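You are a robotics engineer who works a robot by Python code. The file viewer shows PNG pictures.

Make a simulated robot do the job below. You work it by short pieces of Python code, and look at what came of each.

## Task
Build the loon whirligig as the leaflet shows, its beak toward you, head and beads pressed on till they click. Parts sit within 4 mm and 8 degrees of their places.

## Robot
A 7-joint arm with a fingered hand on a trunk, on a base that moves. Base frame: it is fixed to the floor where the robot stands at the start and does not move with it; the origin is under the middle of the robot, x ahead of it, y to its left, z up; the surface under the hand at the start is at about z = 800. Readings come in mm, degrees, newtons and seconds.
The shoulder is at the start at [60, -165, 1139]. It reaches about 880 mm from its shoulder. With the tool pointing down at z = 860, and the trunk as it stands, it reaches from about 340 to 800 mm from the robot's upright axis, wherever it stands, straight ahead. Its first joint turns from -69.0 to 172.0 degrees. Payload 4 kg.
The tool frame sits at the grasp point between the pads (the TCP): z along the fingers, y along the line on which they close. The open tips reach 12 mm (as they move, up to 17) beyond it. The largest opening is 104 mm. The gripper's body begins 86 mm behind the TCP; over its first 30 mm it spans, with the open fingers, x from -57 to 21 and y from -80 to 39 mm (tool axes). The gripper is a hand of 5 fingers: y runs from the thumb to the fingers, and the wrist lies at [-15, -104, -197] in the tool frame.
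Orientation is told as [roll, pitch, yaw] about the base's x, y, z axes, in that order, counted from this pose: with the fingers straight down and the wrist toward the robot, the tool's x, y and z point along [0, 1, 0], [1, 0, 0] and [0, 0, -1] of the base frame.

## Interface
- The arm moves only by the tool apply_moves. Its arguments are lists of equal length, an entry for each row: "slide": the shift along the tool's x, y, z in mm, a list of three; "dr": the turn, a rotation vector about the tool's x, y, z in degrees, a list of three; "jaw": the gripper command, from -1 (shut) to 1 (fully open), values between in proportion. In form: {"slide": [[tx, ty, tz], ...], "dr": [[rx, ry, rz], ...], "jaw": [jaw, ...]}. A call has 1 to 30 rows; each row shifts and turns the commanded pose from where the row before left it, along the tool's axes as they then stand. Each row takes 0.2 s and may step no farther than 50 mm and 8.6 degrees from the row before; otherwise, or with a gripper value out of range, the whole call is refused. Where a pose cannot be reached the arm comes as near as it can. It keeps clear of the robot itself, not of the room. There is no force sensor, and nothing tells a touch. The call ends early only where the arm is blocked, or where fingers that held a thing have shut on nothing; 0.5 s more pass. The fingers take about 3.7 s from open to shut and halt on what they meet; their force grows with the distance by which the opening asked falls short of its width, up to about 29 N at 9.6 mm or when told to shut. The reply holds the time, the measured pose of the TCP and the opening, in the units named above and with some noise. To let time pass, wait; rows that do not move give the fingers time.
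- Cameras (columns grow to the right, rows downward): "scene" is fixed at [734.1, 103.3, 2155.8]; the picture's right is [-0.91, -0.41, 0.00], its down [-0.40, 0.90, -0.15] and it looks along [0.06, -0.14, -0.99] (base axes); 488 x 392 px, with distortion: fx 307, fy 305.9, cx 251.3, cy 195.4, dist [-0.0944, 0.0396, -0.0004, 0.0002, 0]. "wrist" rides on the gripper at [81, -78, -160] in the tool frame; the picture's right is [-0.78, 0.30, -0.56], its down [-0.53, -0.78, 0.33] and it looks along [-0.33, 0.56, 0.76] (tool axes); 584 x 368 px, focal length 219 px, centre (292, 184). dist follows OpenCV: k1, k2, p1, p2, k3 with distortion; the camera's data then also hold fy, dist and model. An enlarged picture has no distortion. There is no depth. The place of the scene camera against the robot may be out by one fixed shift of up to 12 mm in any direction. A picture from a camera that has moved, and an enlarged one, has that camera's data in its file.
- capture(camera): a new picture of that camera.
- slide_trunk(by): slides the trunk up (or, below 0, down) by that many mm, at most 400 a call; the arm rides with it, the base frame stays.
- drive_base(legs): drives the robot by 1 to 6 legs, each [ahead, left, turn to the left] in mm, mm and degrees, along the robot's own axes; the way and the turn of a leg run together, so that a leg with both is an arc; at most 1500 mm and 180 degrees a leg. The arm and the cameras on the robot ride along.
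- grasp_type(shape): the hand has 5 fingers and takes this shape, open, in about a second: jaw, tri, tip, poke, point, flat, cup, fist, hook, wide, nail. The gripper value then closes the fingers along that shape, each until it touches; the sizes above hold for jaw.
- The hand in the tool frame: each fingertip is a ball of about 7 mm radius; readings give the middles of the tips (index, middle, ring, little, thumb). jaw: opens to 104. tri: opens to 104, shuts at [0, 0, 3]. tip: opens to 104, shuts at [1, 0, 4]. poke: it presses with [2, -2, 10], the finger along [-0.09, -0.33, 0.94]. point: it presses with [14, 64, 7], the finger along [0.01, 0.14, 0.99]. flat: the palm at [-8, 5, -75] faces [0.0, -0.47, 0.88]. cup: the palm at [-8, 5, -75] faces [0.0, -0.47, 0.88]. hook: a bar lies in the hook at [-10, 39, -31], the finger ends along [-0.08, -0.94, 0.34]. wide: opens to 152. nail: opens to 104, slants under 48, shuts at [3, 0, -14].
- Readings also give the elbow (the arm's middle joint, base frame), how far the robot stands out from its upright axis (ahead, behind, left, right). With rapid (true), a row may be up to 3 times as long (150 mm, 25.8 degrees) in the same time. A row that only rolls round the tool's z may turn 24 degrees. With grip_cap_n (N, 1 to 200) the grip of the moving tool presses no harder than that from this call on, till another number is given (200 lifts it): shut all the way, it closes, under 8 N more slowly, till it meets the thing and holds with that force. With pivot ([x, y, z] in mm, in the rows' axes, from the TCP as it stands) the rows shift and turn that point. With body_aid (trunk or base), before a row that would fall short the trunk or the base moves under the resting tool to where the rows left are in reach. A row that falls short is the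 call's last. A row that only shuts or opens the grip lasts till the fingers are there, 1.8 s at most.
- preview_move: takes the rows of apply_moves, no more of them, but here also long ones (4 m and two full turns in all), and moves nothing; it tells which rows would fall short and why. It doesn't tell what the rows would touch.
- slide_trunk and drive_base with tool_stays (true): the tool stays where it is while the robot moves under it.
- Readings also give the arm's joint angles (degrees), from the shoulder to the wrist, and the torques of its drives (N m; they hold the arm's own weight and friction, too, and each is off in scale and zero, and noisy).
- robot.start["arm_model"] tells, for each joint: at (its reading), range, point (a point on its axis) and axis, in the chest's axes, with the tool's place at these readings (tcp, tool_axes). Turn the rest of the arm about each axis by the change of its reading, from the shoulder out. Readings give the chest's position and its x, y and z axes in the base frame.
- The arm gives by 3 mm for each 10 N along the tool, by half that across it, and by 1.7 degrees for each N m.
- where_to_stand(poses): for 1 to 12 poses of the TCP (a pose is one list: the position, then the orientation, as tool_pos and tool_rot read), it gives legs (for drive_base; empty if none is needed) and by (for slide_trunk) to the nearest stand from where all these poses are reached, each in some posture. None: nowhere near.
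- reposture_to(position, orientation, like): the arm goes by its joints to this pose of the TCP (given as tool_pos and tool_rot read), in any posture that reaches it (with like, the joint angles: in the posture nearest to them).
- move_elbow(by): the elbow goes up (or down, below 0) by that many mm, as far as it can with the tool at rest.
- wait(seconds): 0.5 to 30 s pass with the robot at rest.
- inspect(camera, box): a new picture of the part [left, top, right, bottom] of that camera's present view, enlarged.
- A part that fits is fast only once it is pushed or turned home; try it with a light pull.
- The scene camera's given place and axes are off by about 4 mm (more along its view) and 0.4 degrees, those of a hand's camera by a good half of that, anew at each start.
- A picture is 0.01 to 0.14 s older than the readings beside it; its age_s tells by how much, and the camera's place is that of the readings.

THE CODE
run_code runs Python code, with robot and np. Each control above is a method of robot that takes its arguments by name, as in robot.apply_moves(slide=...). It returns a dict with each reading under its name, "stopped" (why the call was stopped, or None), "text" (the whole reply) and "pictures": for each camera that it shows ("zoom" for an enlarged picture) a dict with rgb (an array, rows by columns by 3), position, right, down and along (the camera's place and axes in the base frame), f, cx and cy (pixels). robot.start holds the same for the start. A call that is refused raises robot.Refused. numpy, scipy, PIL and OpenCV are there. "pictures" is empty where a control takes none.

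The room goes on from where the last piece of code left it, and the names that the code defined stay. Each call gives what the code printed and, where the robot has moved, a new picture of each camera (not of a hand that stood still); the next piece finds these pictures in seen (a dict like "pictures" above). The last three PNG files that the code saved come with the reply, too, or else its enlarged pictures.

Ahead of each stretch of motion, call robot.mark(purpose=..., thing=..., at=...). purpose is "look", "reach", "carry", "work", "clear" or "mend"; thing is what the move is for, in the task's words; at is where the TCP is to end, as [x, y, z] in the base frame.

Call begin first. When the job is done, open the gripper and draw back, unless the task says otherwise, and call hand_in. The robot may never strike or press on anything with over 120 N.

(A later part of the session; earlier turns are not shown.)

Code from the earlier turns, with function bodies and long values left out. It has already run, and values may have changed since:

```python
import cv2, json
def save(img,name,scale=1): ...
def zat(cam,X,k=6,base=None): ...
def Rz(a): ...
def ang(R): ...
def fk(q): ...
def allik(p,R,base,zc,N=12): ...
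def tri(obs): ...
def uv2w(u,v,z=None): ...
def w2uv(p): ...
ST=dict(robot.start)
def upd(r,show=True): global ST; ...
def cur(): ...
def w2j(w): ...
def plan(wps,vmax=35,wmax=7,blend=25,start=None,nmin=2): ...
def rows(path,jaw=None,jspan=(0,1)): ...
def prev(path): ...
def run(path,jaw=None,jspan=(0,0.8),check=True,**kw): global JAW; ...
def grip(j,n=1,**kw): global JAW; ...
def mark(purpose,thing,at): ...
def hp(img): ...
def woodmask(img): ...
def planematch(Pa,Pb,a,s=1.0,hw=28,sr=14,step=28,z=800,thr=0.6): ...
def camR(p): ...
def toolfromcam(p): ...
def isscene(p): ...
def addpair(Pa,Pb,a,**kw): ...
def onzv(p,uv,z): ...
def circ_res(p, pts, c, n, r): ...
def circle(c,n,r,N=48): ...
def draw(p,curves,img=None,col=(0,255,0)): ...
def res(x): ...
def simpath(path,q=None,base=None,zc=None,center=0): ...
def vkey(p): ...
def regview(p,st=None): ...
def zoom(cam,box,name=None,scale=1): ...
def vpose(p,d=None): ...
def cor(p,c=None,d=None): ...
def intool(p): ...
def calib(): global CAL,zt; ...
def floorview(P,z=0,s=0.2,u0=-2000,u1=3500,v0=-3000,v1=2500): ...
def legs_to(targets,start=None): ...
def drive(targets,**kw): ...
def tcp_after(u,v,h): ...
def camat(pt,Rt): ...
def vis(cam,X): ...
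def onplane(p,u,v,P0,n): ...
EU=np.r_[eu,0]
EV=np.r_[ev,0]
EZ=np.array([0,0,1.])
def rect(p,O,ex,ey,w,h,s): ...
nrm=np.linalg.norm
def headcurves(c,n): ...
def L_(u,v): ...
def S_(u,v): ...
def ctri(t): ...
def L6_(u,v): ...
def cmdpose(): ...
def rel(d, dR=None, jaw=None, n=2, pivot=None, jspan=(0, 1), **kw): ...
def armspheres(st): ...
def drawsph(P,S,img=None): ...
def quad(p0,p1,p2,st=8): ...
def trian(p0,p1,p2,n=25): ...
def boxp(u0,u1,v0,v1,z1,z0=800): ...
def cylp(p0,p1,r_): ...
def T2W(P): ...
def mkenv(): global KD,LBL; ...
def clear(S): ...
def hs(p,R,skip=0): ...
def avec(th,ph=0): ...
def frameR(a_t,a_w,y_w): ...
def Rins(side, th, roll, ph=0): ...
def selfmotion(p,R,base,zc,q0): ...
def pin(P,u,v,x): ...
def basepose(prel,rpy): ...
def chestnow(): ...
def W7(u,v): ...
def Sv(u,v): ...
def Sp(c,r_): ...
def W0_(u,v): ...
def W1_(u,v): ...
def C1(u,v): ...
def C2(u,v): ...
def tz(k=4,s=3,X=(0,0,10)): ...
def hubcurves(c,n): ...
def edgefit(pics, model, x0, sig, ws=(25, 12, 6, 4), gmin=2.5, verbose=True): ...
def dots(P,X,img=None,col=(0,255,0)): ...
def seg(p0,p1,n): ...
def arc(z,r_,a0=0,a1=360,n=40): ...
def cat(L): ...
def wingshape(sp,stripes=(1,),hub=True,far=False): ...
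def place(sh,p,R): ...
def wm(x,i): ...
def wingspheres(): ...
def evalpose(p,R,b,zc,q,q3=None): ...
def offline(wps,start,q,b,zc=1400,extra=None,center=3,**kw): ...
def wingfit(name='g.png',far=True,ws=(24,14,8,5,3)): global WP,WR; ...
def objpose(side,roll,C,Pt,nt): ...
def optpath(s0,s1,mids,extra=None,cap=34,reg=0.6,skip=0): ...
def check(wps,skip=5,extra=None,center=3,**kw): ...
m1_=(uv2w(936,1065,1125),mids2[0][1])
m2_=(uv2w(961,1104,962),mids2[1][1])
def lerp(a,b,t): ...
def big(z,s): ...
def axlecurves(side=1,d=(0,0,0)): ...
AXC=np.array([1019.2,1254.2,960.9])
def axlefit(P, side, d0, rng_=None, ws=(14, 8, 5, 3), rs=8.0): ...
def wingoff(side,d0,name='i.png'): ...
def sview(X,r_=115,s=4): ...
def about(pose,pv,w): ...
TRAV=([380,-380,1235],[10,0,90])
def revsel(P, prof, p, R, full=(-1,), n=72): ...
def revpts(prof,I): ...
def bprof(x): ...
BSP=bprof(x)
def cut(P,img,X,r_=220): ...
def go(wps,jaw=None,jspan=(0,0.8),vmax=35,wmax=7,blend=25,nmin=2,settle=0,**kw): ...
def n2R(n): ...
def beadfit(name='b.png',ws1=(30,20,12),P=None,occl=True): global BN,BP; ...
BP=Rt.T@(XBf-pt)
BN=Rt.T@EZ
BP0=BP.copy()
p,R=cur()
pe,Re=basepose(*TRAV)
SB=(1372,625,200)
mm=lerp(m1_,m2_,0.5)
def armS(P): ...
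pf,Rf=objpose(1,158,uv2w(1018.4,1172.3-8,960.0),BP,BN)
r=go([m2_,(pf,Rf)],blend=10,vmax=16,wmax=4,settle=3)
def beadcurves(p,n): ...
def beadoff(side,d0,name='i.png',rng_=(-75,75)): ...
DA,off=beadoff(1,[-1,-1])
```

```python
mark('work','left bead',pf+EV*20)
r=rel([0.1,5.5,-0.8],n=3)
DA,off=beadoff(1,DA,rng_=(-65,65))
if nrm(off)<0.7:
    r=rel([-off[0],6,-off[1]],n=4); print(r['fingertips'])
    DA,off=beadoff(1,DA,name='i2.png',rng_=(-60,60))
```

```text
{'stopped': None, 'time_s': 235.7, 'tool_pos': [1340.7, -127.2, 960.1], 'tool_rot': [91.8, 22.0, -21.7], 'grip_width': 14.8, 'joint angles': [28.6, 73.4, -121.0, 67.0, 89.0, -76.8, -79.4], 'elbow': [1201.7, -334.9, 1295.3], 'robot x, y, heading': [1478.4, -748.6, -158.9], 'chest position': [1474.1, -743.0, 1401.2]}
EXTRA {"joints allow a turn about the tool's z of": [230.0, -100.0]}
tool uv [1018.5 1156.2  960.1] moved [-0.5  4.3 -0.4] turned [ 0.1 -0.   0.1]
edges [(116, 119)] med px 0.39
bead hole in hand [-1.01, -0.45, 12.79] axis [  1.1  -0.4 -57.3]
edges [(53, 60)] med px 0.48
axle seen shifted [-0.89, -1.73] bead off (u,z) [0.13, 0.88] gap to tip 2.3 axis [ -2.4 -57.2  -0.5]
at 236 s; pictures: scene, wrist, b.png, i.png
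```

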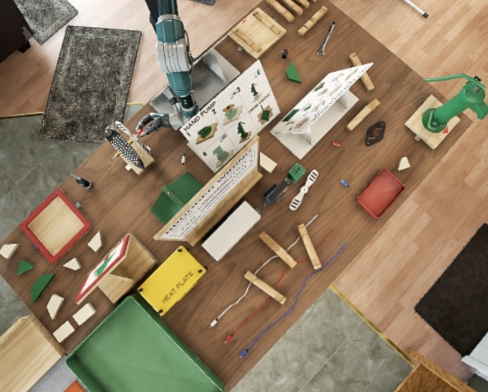

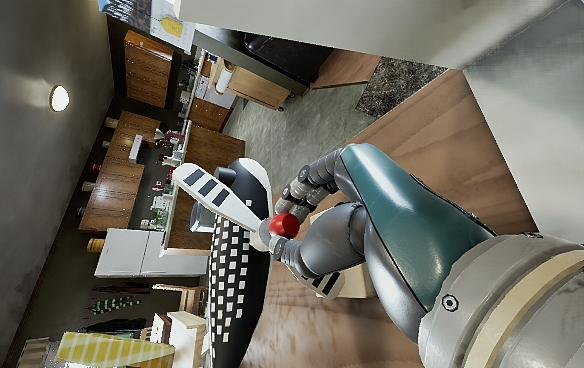

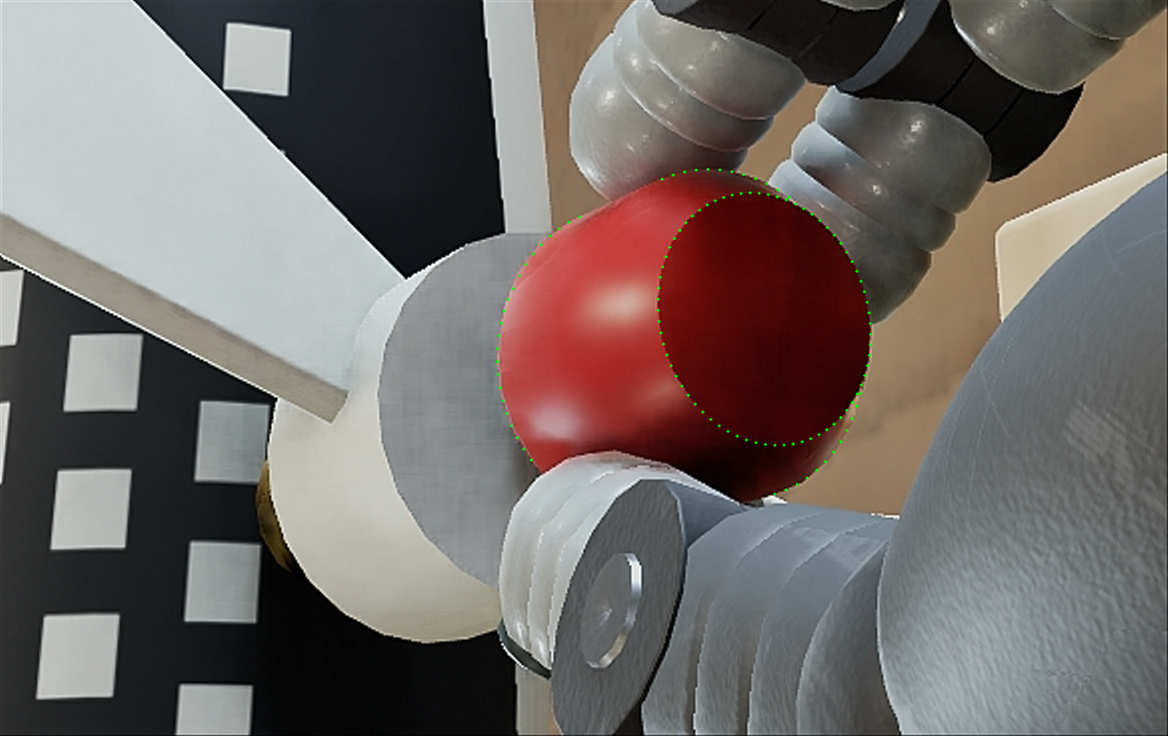

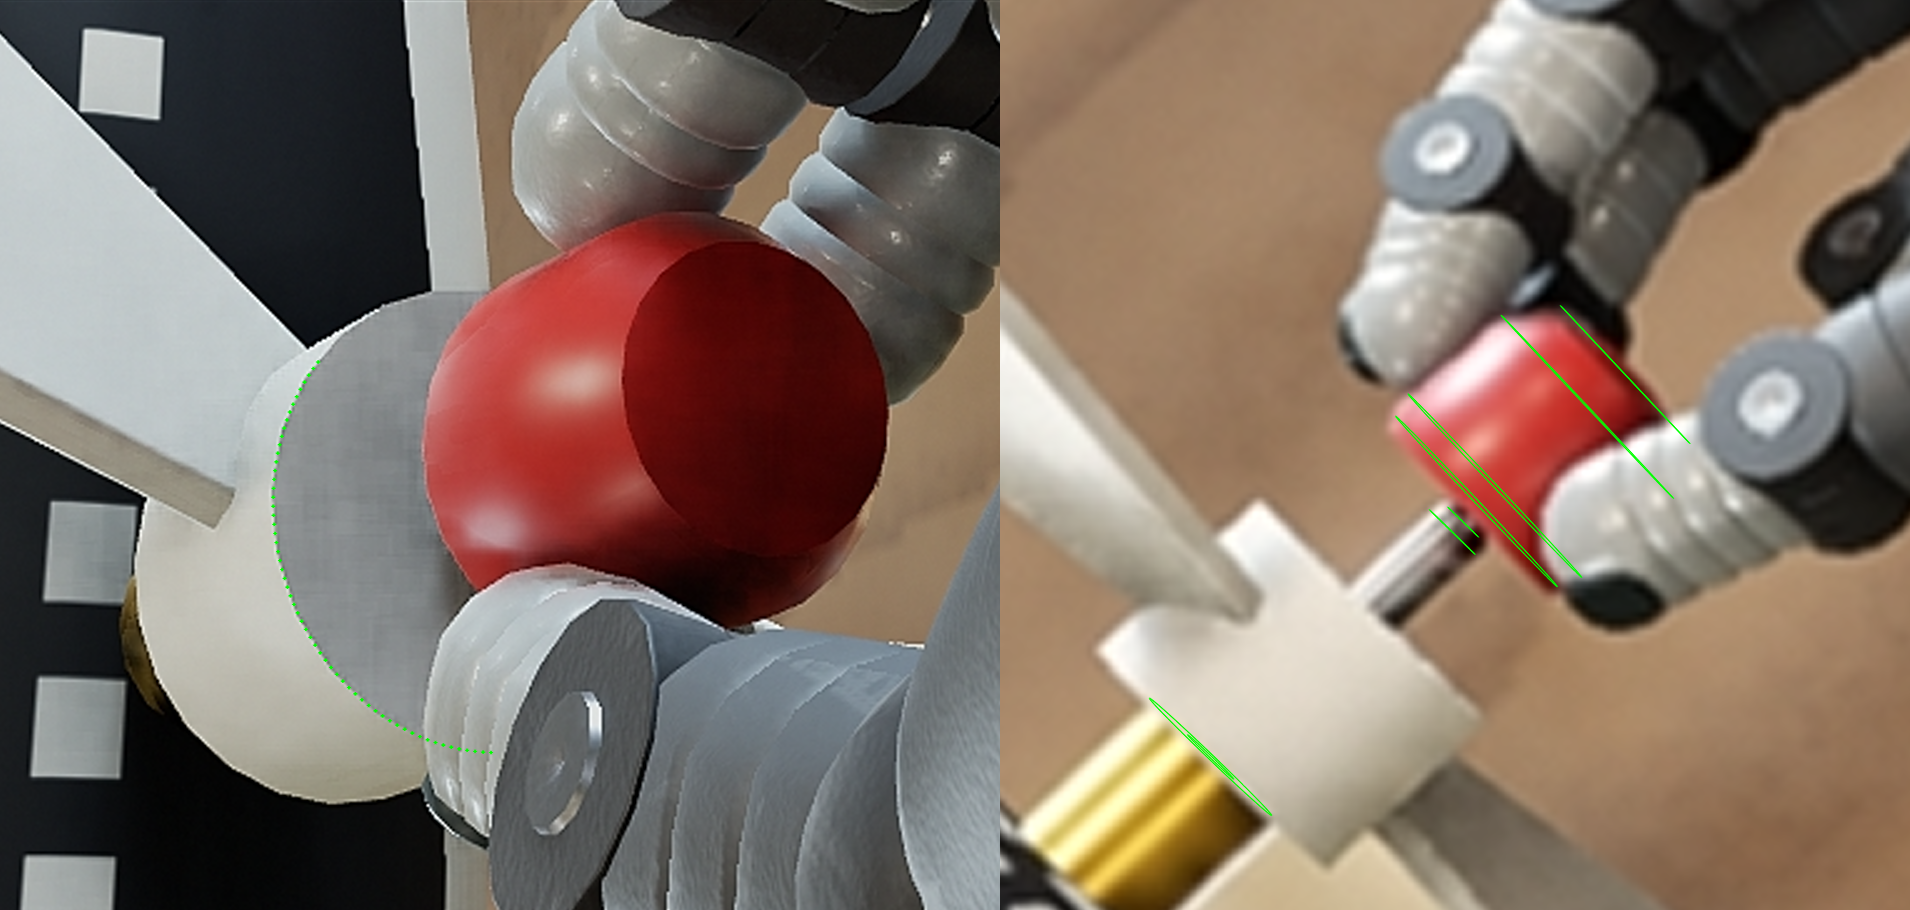

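```python
r=rel([0,6,-0.5],n=4); print(r['fingertips'],ST['joint torques'])
DA,off=beadoff(1,DA,rng_=(-55,55))
```

```text
{'stopped': None, 'time_s': 236.8, 'tool_pos': [1343.3, -119.3, 959.1], 'tool_rot': [91.8, 22.0, -21.7], 'grip_width': 14.7, 'joint angles': [27.9, 73.2, -120.9, 66.0, 89.4, -76.2, -80.2], 'elbow': [1200.1, -337.4, 1294.1], 'robot x, y, heading': [1478.4, -748.6, -158.9], 'chest position': [1474.1, -743.0, 1401.1]}
EXTRA {"joints allow a turn about the tool's z of": [230.0, -100.0]}
tool uv [1018.2 1164.5  959.1] moved [-0.3  8.3 -1. ] turned [0. 0. 0.]
[[8.4, 14.2, 3.7], [-9.1, 13.3, 4.6], [-26.0, -5.1, -64.1], [-36.9, -5.4, -70.4], [0.2, -18.1, 2.6]] [1.63, 10.98, -1.17, -1.2, -0.08, -1.32, -0.05]
edges [(117, 119)] med px 0.37
bead hole in hand [-1.03, -0.45, 12.87] axis [  1.   -0.4 -57.3]
edges [(52, 60)] med px 0.44
axle seen shifted [-1.65, -1.66] bead off (u,z) [0.14, -0.34] gap to tip -4.7 axis [ -2.4 -57.2  -0.6]
at 237 s; pictures: scene, wrist, b.png, i.png
```

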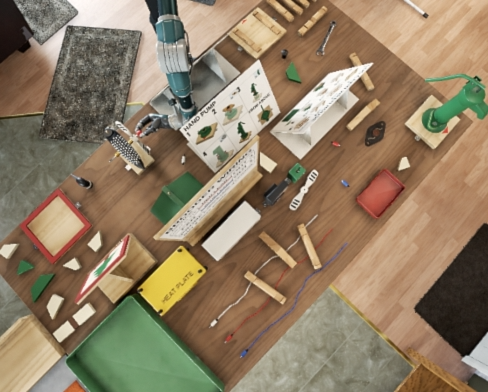

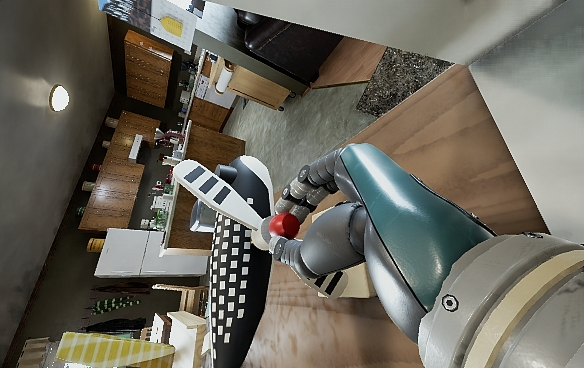

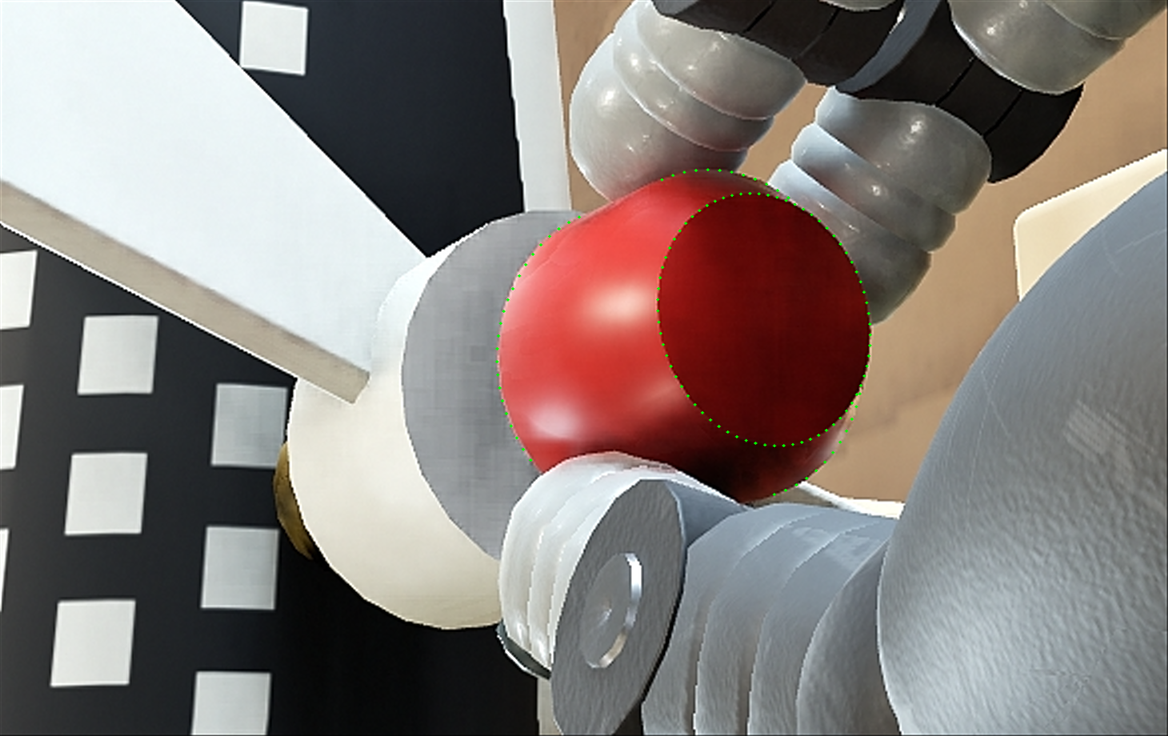

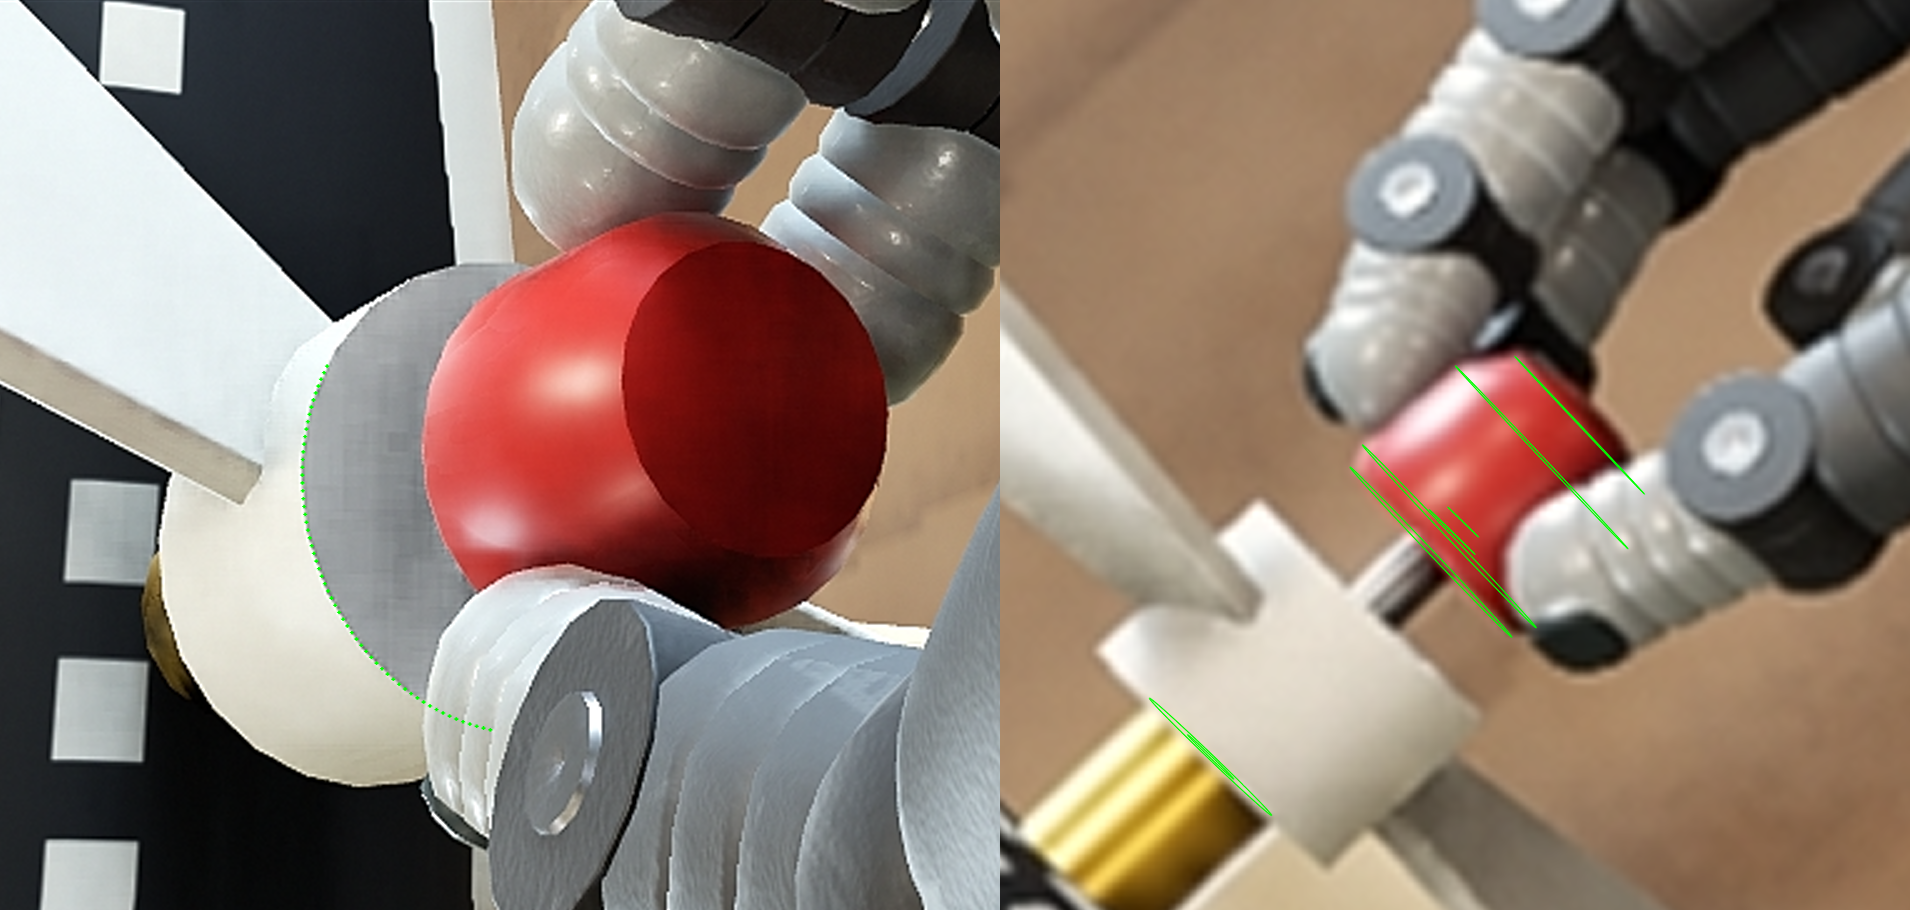

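```python
def axview(side,s=12,P=None):
    # scene picture laid out on the plane through the axle facing the camera: columns = distance from the loon's middle (30..110 mm)
    P=cor(P or zat('scene',uv2w(1019,1254-side*75,961),6)); c=uv2w(*AXC); e=P['position']-c; e-=EV*(e@EV); e/=nrm(e); l=np.cross(EV,e); l*=np.sign(l@EU)
    img=rect(P,c-side*EV*30+l*22,-side*EV,-l,80,44,s)
    for d in range(30,110,5):
        cv2.line(img,((d-30)*s,0),((d-30)*s,14),(0,255,255),1); cv2.putText(img,str(d),((d-30)*s+2,28),0,0.45,(255,255,0),1)
    f=img.astype(float); red=(f[...,0]-f[...,1])/(f[...,0]+f[...,1]+20); o=[]
    for lat in (8,5,0,-5):
        pr_=red[int((22-lat-1)*s):int((22-lat+1)*s)].mean(0); ii=np.where(pr_>0.33)[0]; o.append((round(30+ii[0]/s,1),round(30+ii[-1]/s,1)) if len(ii) else None)
    print('red from..to',[tuple(map(float,x)) if x else None for x in o]); return img
v0=axview(1)
r=rel([0,8,0.2],n=5,grip_cap_n=22); print(r['fingertips'],ST['joint torques'])
v1=axview(1); _=beadfit()
save(np.vstack([v0,v1]),'v.png'); print(w2uv(cmdpose()[0]))
```

```text
red from..to [(78.0, 98.8), (77.9, 98.7), (77.8, 99.1), (77.4, 98.4)]
{'stopped': None, 'time_s': 238.0, 'tool_pos': [1346.2, -115.6, 958.1], 'tool_rot': [91.8, 22.0, -21.7], 'grip_width': 13.3, 'joint angles': [27.0, 73.0, -120.9, 64.8, 89.8, -75.3, -81.2], 'elbow': [1202.1, -334.9, 1290.4], 'robot x, y, heading': [1478.4, -748.6, -158.9], 'chest position': [1473.9, -743.6, 1401.1]}
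EXTRA {"joints allow a turn about the tool's z of": [240.0, -100.0]}
tool uv [1019.6 1169.   958.1] moved [ 1.5  4.5 -1. ] turned [0. 0. 0.]
[[10.2, 12.9, 3.7], [-9.1, 13.3, 4.6], [-25.3, -4.4, -65.5], [-36.8, -5.1, -70.9], [-0.2, -16.6, 3.1]] [0.55, 11.11, -1.92, -2.01, -0.48, -1.28, -0.1]
red from..to [(71.6, 92.8), (71.6, 94.2), (71.2, 93.1), (71.5, 92.2)]
edges [(115, 117)] med px 0.42
bead hole in hand [-0.85, -0.57, 12.17] axis [  2.2   1.2 -57.2]
[1018.7 1171.4  959.4]
at 238 s; pictures: scene, wrist, b.png, v.png
```

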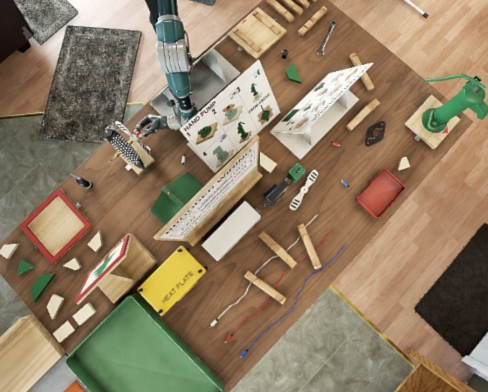

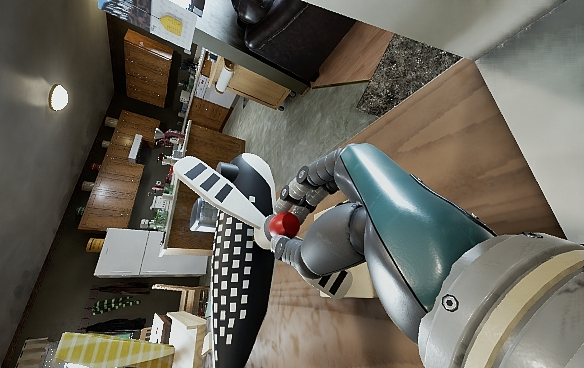

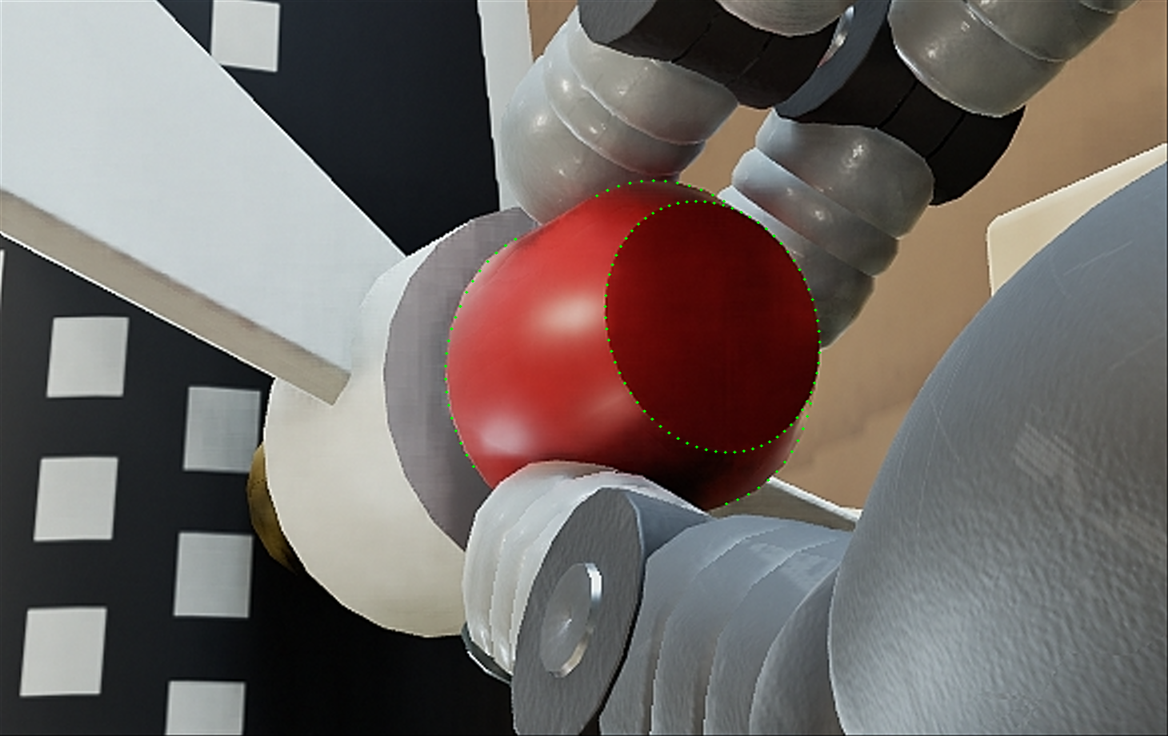

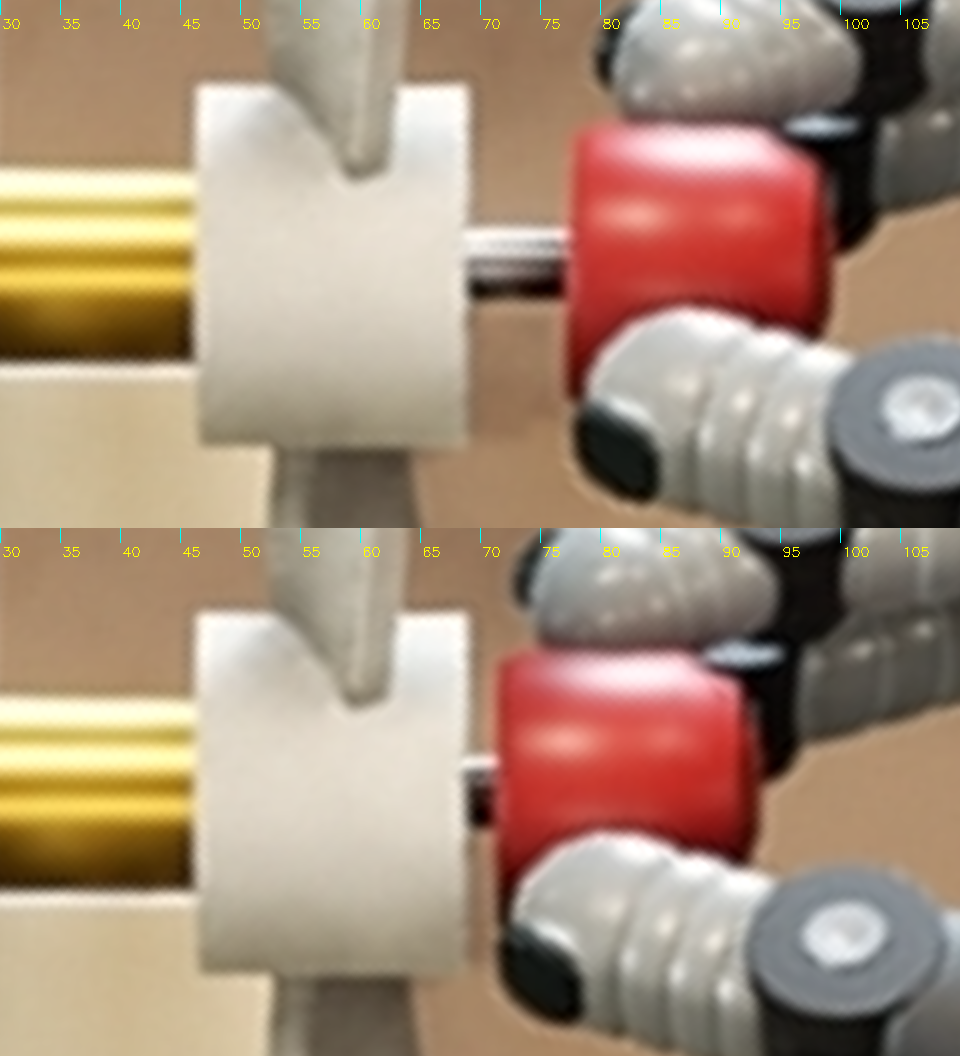

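```python
r=rel([0,4,0],n=4); print(r['fingertips'],ST['joint torques'])
v2=axview(1); _=beadfit()
save(np.vstack([v1,v2]),'v.png'); print(w2uv(cmdpose()[0]))
```

```text
{'stopped': None, 'time_s': 239.0, 'tool_pos': [1347.0, -112.9, 958.4], 'tool_rot': [91.8, 21.9, -21.9], 'grip_width': 13.1, 'joint angles': [26.5, 72.8, -120.8, 64.0, 90.2, -75.0, -81.8], 'elbow': [1202.4, -337.9, 1291.3], 'robot x, y, heading': [1478.4, -748.7, -158.9], 'chest position': [1473.6, -745.5, 1400.3]}
EXTRA {"joints allow a turn about the tool's z of": [240.0, -100.0]}
tool uv [1019.5 1171.8  958.4] moved [-0.2  2.8  0.3] turned [-0.  -0.1 -0.2]
[[7.5, 12.7, 4.3], [-10.1, 11.9, 3.8], [-25.3, -4.4, -65.5], [-36.8, -5.1, -70.9], [0.0, -15.7, 2.8]] [-0.73, 12.26, -2.85, -3.33, -1.15, -0.76, -0.21]
red from..to [(70.8, 92.5), (70.8, 93.3), (69.4, 92.7), (70.8, 91.3)]
edges [(115, 117)] med px 0.38
bead hole in hand [-0.87, -0.5, 11.55] axis [  2.3   1.5 -57.2]
[1019.  1175.5  959.6]
at 239 s; pictures: scene, wrist, b.png, v.png
```

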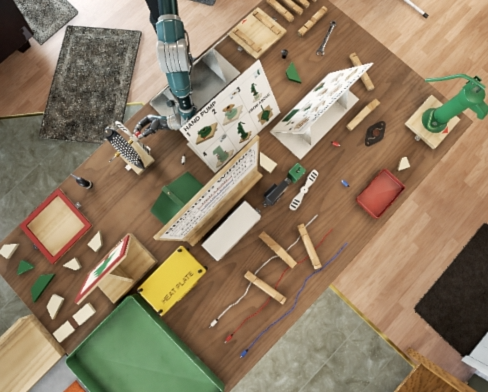

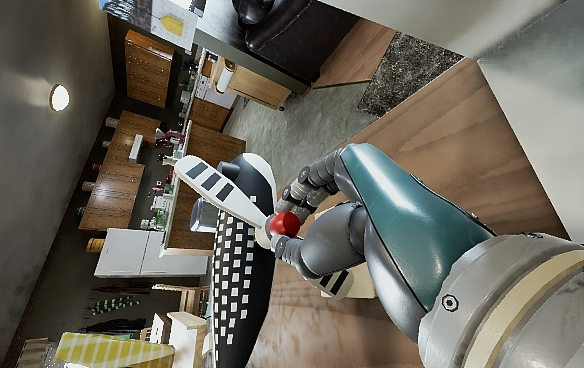

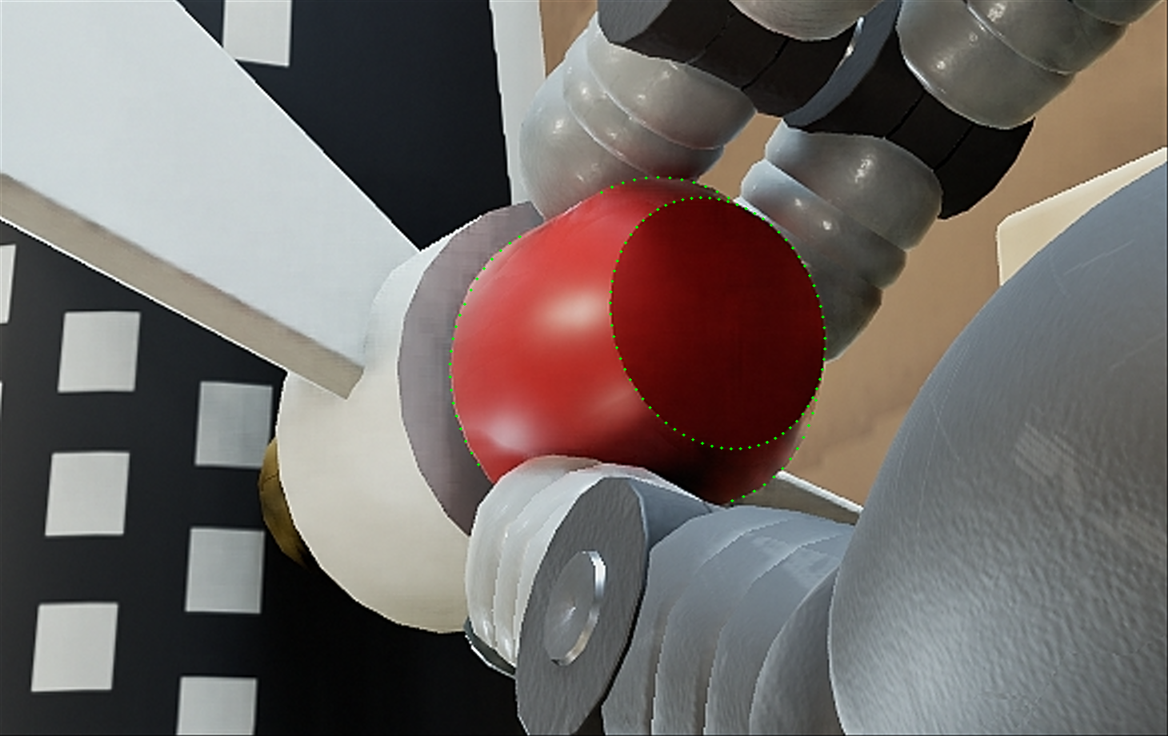

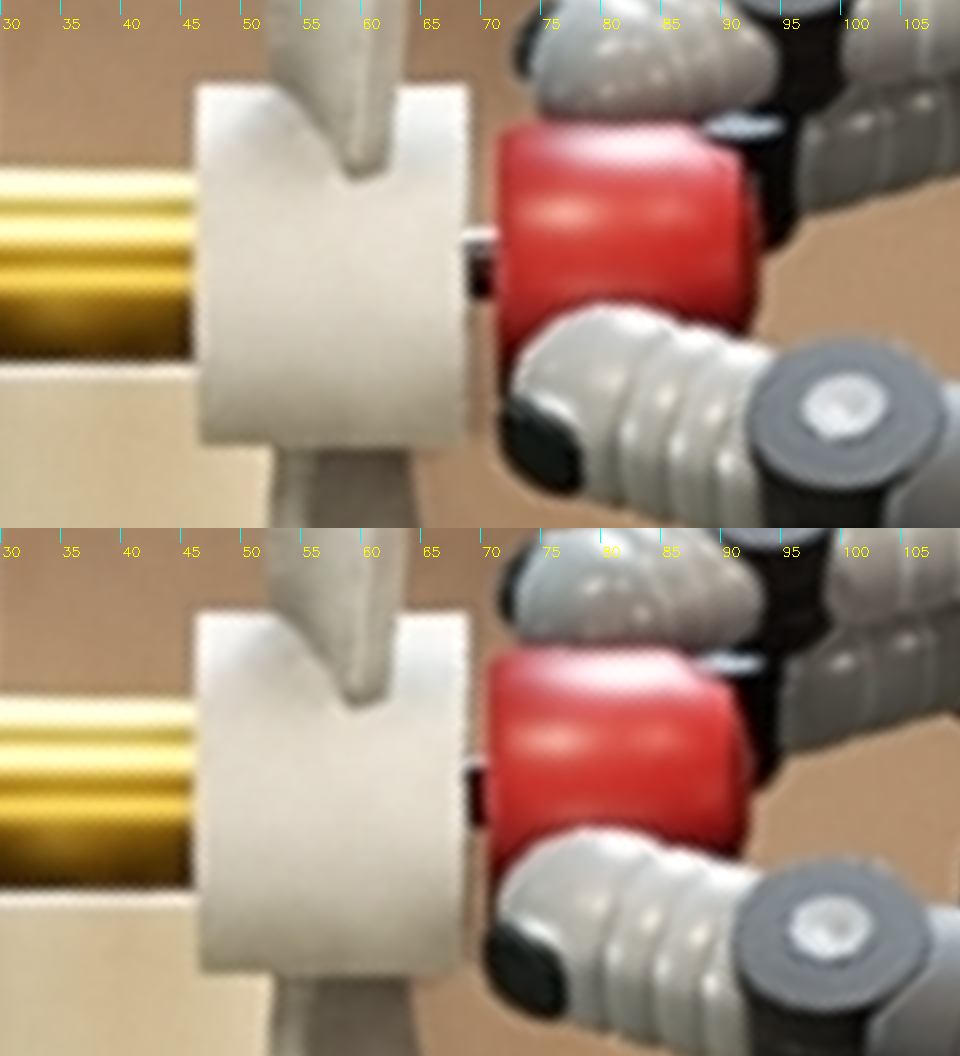

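```python
def force(t0):
    q=np.array(ST['joint angles']); pq,_,P,Ax=fk(q); c,Rc=chestnow(); J=np.cross(Ax,pq-P)/1000
    F=np.linalg.lstsq(J,np.array(ST['joint torques'])-t0,rcond=None)[0]; F=Rz(20)@Rc@F; print('push (u,v,z) N',F); return F
T0=np.array([1.63,10.98,-1.17,-1.2,-0.08,-1.32,-0.05]); force(T0)
r=rel([0,5,0],n=4,grip_cap_n=28); print(r['fingertips']); force(T0)
v3=axview(1); _=beadfit()
save(np.vstack([v2,v3]),'v.png')
```

```text
push (u,v,z) N [-0.1 10.1 -4.5]
{'stopped': None, 'time_s': 239.8, 'tool_pos': [1345.1, -112.1, 959.1], 'tool_rot': [91.9, 22.0, -22.0], 'grip_width': 11.5, 'joint angles': [26.0, 72.6, -120.6, 63.3, 90.6, -74.7, -82.3], 'elbow': [1204.8, -334.1, 1288.8], 'robot x, y, heading': [1478.4, -748.8, -158.9], 'chest position': [1473.4, -746.7, 1400.6]}
EXTRA {"joints allow a turn about the tool's z of": [240.0, -90.0]}
tool uv [1017.4 1171.9  959.1] moved [-2.1  0.1  0.7] turned [ 0.1  0.1 -0.1]
[[7.5, 12.7, 4.3], [-10.5, 11.8, 2.4], [-25.3, -4.4, -65.5], [-36.8, -5.1, -70.9], [0.0, -15.7, 2.8]]
push (u,v,z) N [ 3.2 19.1 -7.8]
red from..to [(70.8, 92.2), (70.8, 93.2), (69.4, 92.1), (70.8, 91.3)]
edges [(114, 117)] med px 0.45
bead hole in hand [-0.05, -0.4, 10.69] axis [  2.3   1.6 -57.2]
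at 240 s; pictures: scene, wrist, b.png, v.png
```

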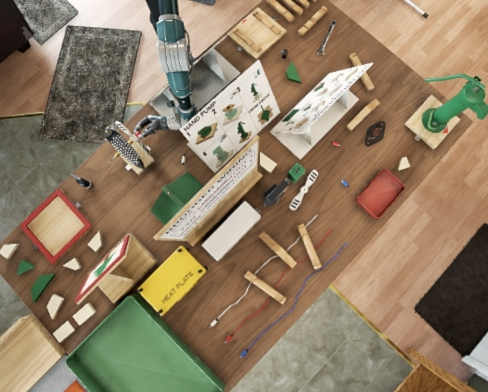

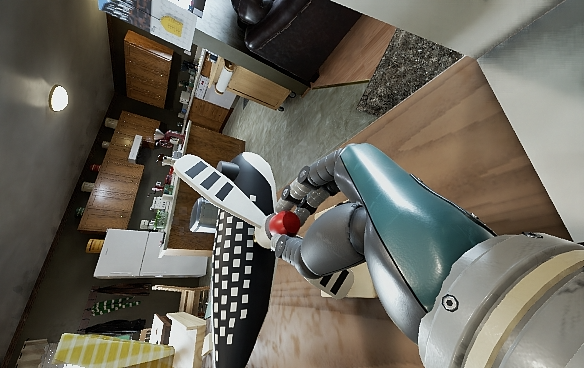

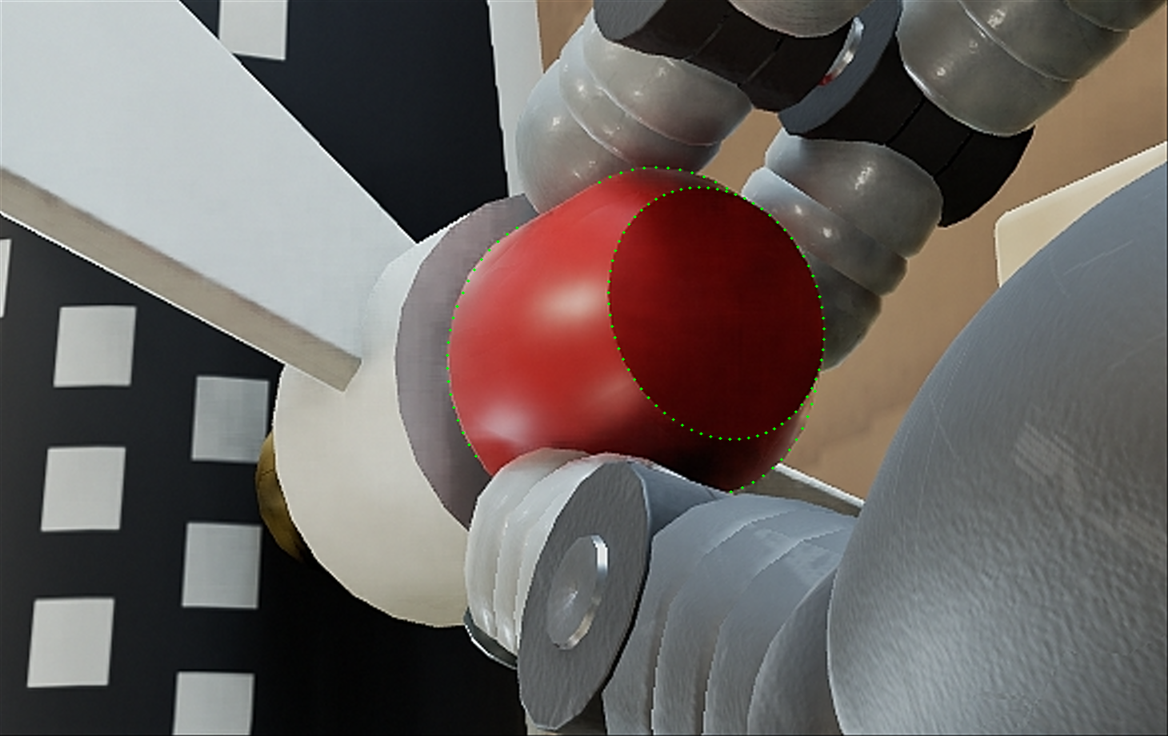

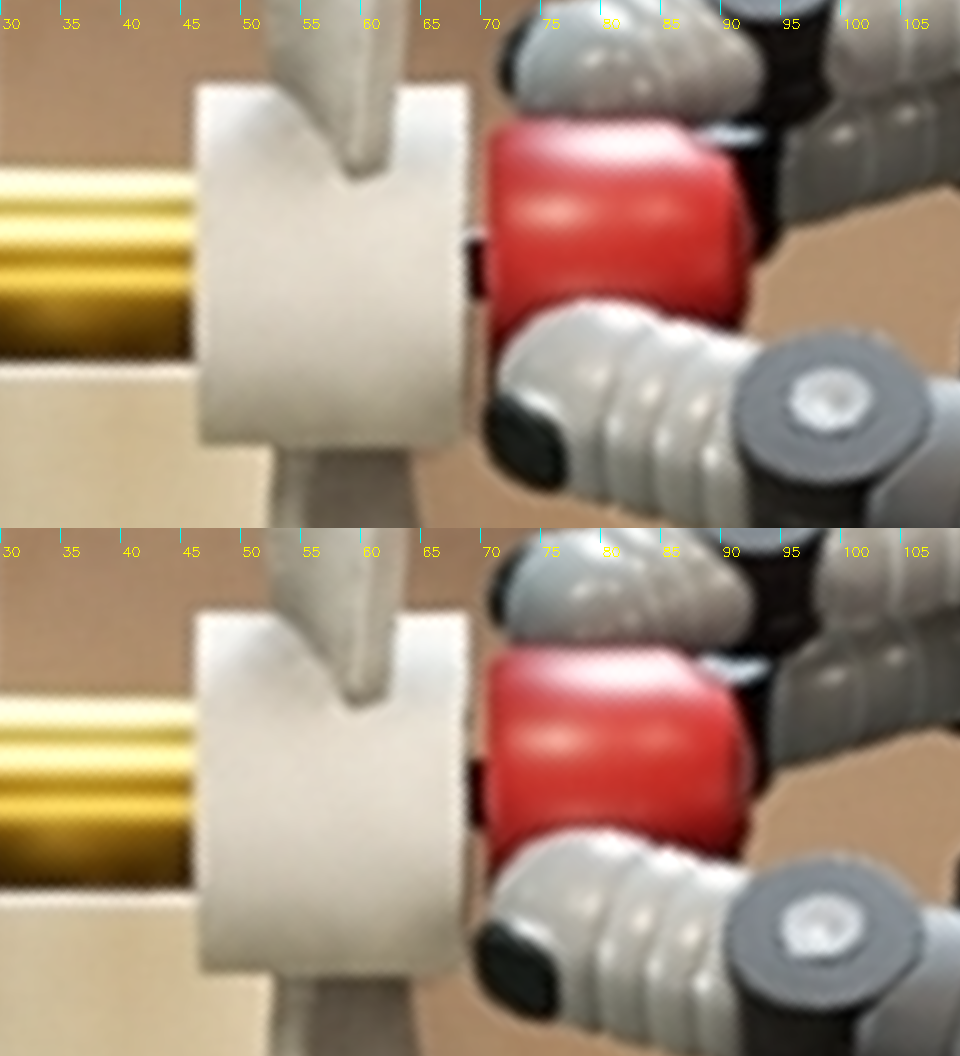

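```python
r=rel([0,-11.5,0],n=6,grip_cap_n=12); print(r['fingertips']); force(T0)
v4=axview(1); _=beadfit()
save(np.vstack([v3,v4]),'v.png'); print(w2uv(cmdpose()[0]))
```

```text
{'stopped': None, 'time_s': 241.4, 'tool_pos': [1346.1, -112.8, 959.0], 'tool_rot': [91.8, 22.2, -21.8], 'grip_width': 12.8, 'joint angles': [26.8, 73.2, -120.4, 65.1, 89.5, -75.5, -80.9], 'elbow': [1202.4, -333.3, 1291.1], 'robot x, y, heading': [1478.5, -748.4, -158.9], 'chest position': [1474.0, -740.0, 1399.5]}
EXTRA {"joints allow a turn about the tool's z of": [240.0, -100.0]}
tool uv [1018.6 1171.6  959. ] moved [ 1.2 -0.3 -0.1] turned [-0.1  0.2  0.2]
[[9.4, 12.8, 4.1], [-9.2, 12.2, 4.2], [-25.3, -4.4, -65.5], [-36.8, -5.1, -70.9], [-0.9, -17.5, 2.7]]
push (u,v,z) N [ 1.  -5.   5.6]
red from..to [(70.8, 92.4), (70.8, 93.3), (69.4, 92.3), (70.8, 91.5)]
edges [(117, 119)] med px 0.43
bead hole in hand [-0.2, -1.04, 11.79] axis [  2.3   1.5 -57.2]
[1019.5 1168.9  959.3]
at 241 s; pictures: scene, wrist, b.png, v.png
```

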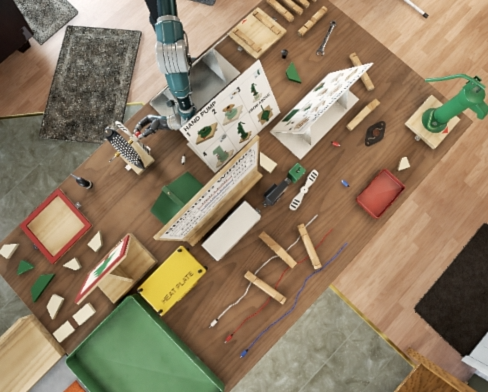

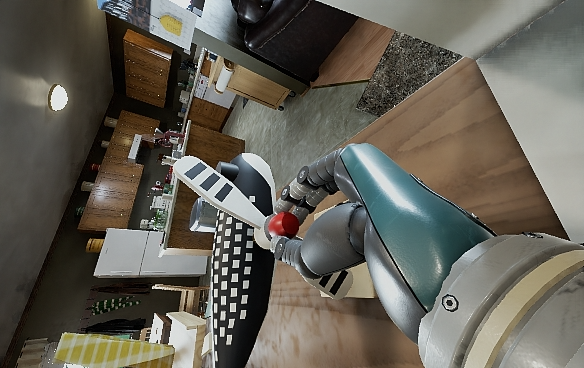

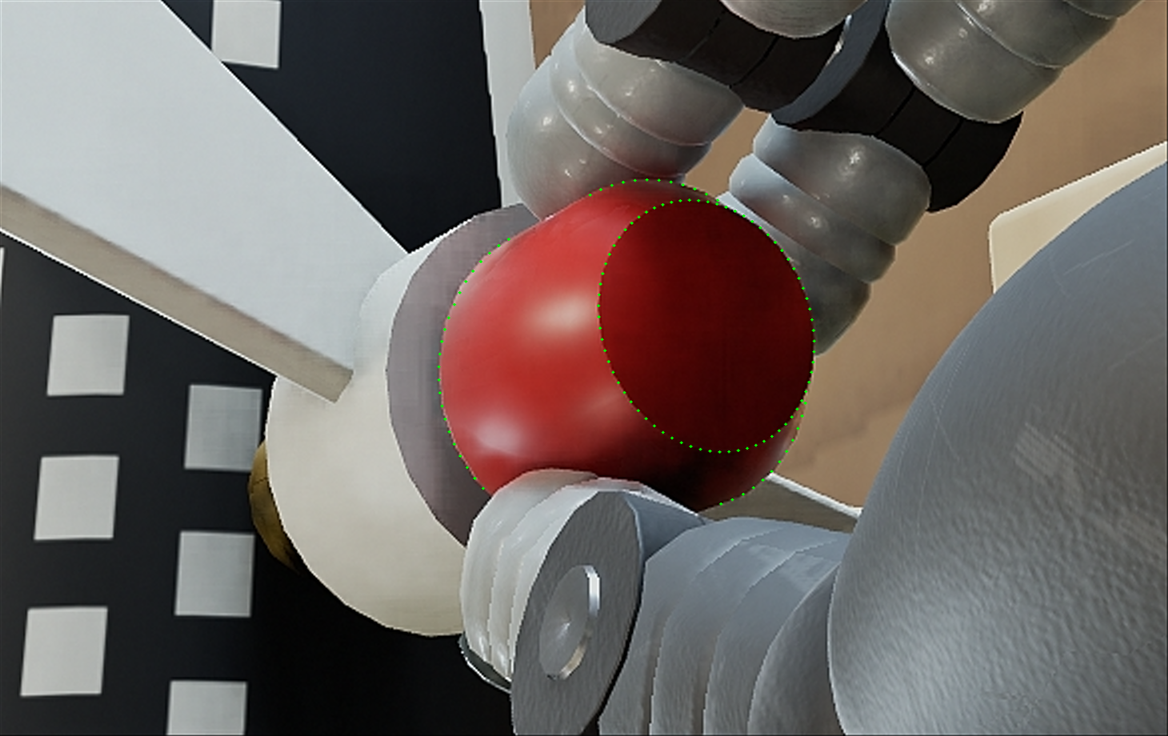

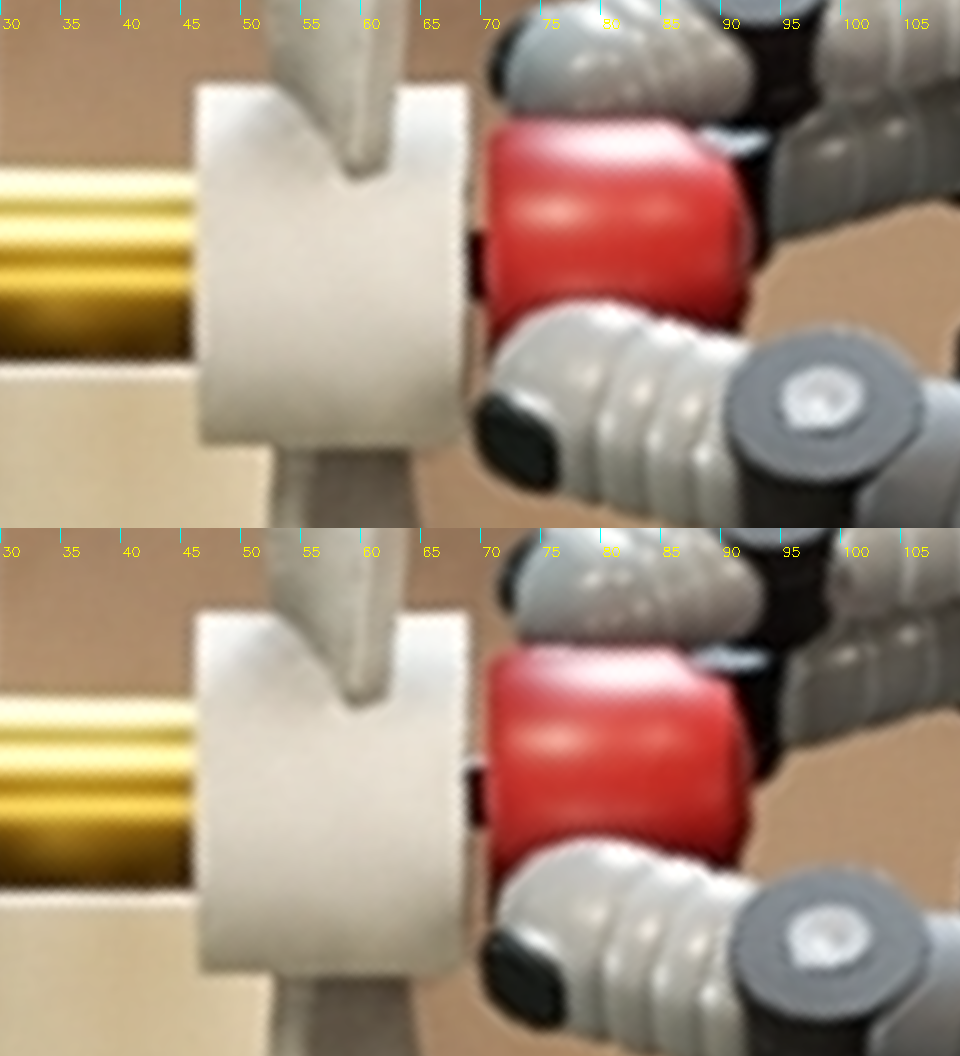

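```python
pe,Re=basepose(*TRAV); mark('clear','left bead',pe)
r=grip(w2j(36)); pc,Rc_=cmdpose()
wps=[(pc-EV*26,Rc_),m2_,m1_,(pe,Re)]
check(wps,blend=8,vmax=32,wmax=6.8,center=0)
r=go(wps,blend=8,vmax=32,wmax=6.8)
save(axview(1),'v.png')
mark('reach','right wing',tcp_after(-290,880,0))
r=drive([(1600,0,190),(1190,-430,90),(0,-430,90),(-440,0,0),(-290,880,0)])
```

```text
{'stopped': None, 'time_s': 243.3, 'tool_pos': [1345.6, -115.4, 959.5], 'tool_rot': [91.9, 21.9, -21.7], 'grip_width': 33.5, 'joint angles': [26.8, 73.1, -120.4, 65.0, 89.6, -75.6, -80.9], 'elbow': [1204.2, -333.2, 1292.6], 'robot x, y, heading': [1478.4, -748.6, -158.9], 'chest position': [1474.5, -743.7, 1399.6]}
EXTRA {"joints allow a turn about the tool's z of": [240.0, -100.0]}
[[9.8, 25.0, 4.7], [-9.4, 25.0, 4.2], [-25.3, -6.9, -54.9], [-35.6, -8.7, -63.4], [0.1, -26.4, 2.9]]
29 rows: every row is in reach
hand [27, 30, 29, 27, 26, 27, 25, 27, 22, 24, 31, 39, 59, 81, 88, 92, 97, 103, 110, 116, 123, 130, 138, 146, 155, 164, 172, 177, 180] (22.2, 4, 'leaf')
arm (26.0, 0, 'pleaf') margin,joint,row (15, 6, 22) q end [ 59.8  88.7 -52.7  96.6 128.2 -97.9 -73.7]
{'stopped': None, 'time_s': 250.2, 'tool_pos': [986.3, -530.5, 1234.0], 'tool_rot': [10.4, -0.1, -68.6], 'grip_width': 33.5, 'joint angles': [63.1, 85.1, -56.3, 93.4, 126.5, -99.1, -73.5], 'elbow': [1193.5, -318.8, 1389.8], 'robot x, y, heading': [1478.4, -748.6, -158.9], 'chest position': [1473.3, -743.8, 1401.4]}
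EXTRA {"joints allow a turn about the tool's z of": [150.0, -30.0]}
tool uv [ 824.   655.8 1234. ] err uv [-0.9 -0.1 -1. ] rot err [ 0.2 -0.4  0.3]
red from..to [(70.8, 75.2), (70.8, 91.3), (69.6, 91.9), (70.8, 91.3)]
[[167.1, 644.0, -11.1], [272.2, 619.7, -100.0], [408.4, 1117.7, 0.0], [227.1, 644.5, -90.0], [442.9, 775.1, 0.0]]
{'stopped': None, 'time_s': 272.0, 'tool_pos': [343.7, -309.1, 1235.5], 'tool_rot': [10.1, 0.2, 92.0], 'grip_width': 33.5, 'joint angles': [62.9, 83.5, -56.5, 89.4, 125.7, -100.2, -75.1], 'elbow': [90.3, -440.6, 1384.9], 'robot x, y, heading': [-45.5, 54.3, 2.4], 'chest position': [-59.5, 63.9, 1401.0]}
EXTRA {'cut short': 'leg 2, 4'}
base uv [-345.8  850.9    2.4] tool uv [ 144.4  643.2 1235.5]
at 272 s; pictures: scene, wrist, v.png
```

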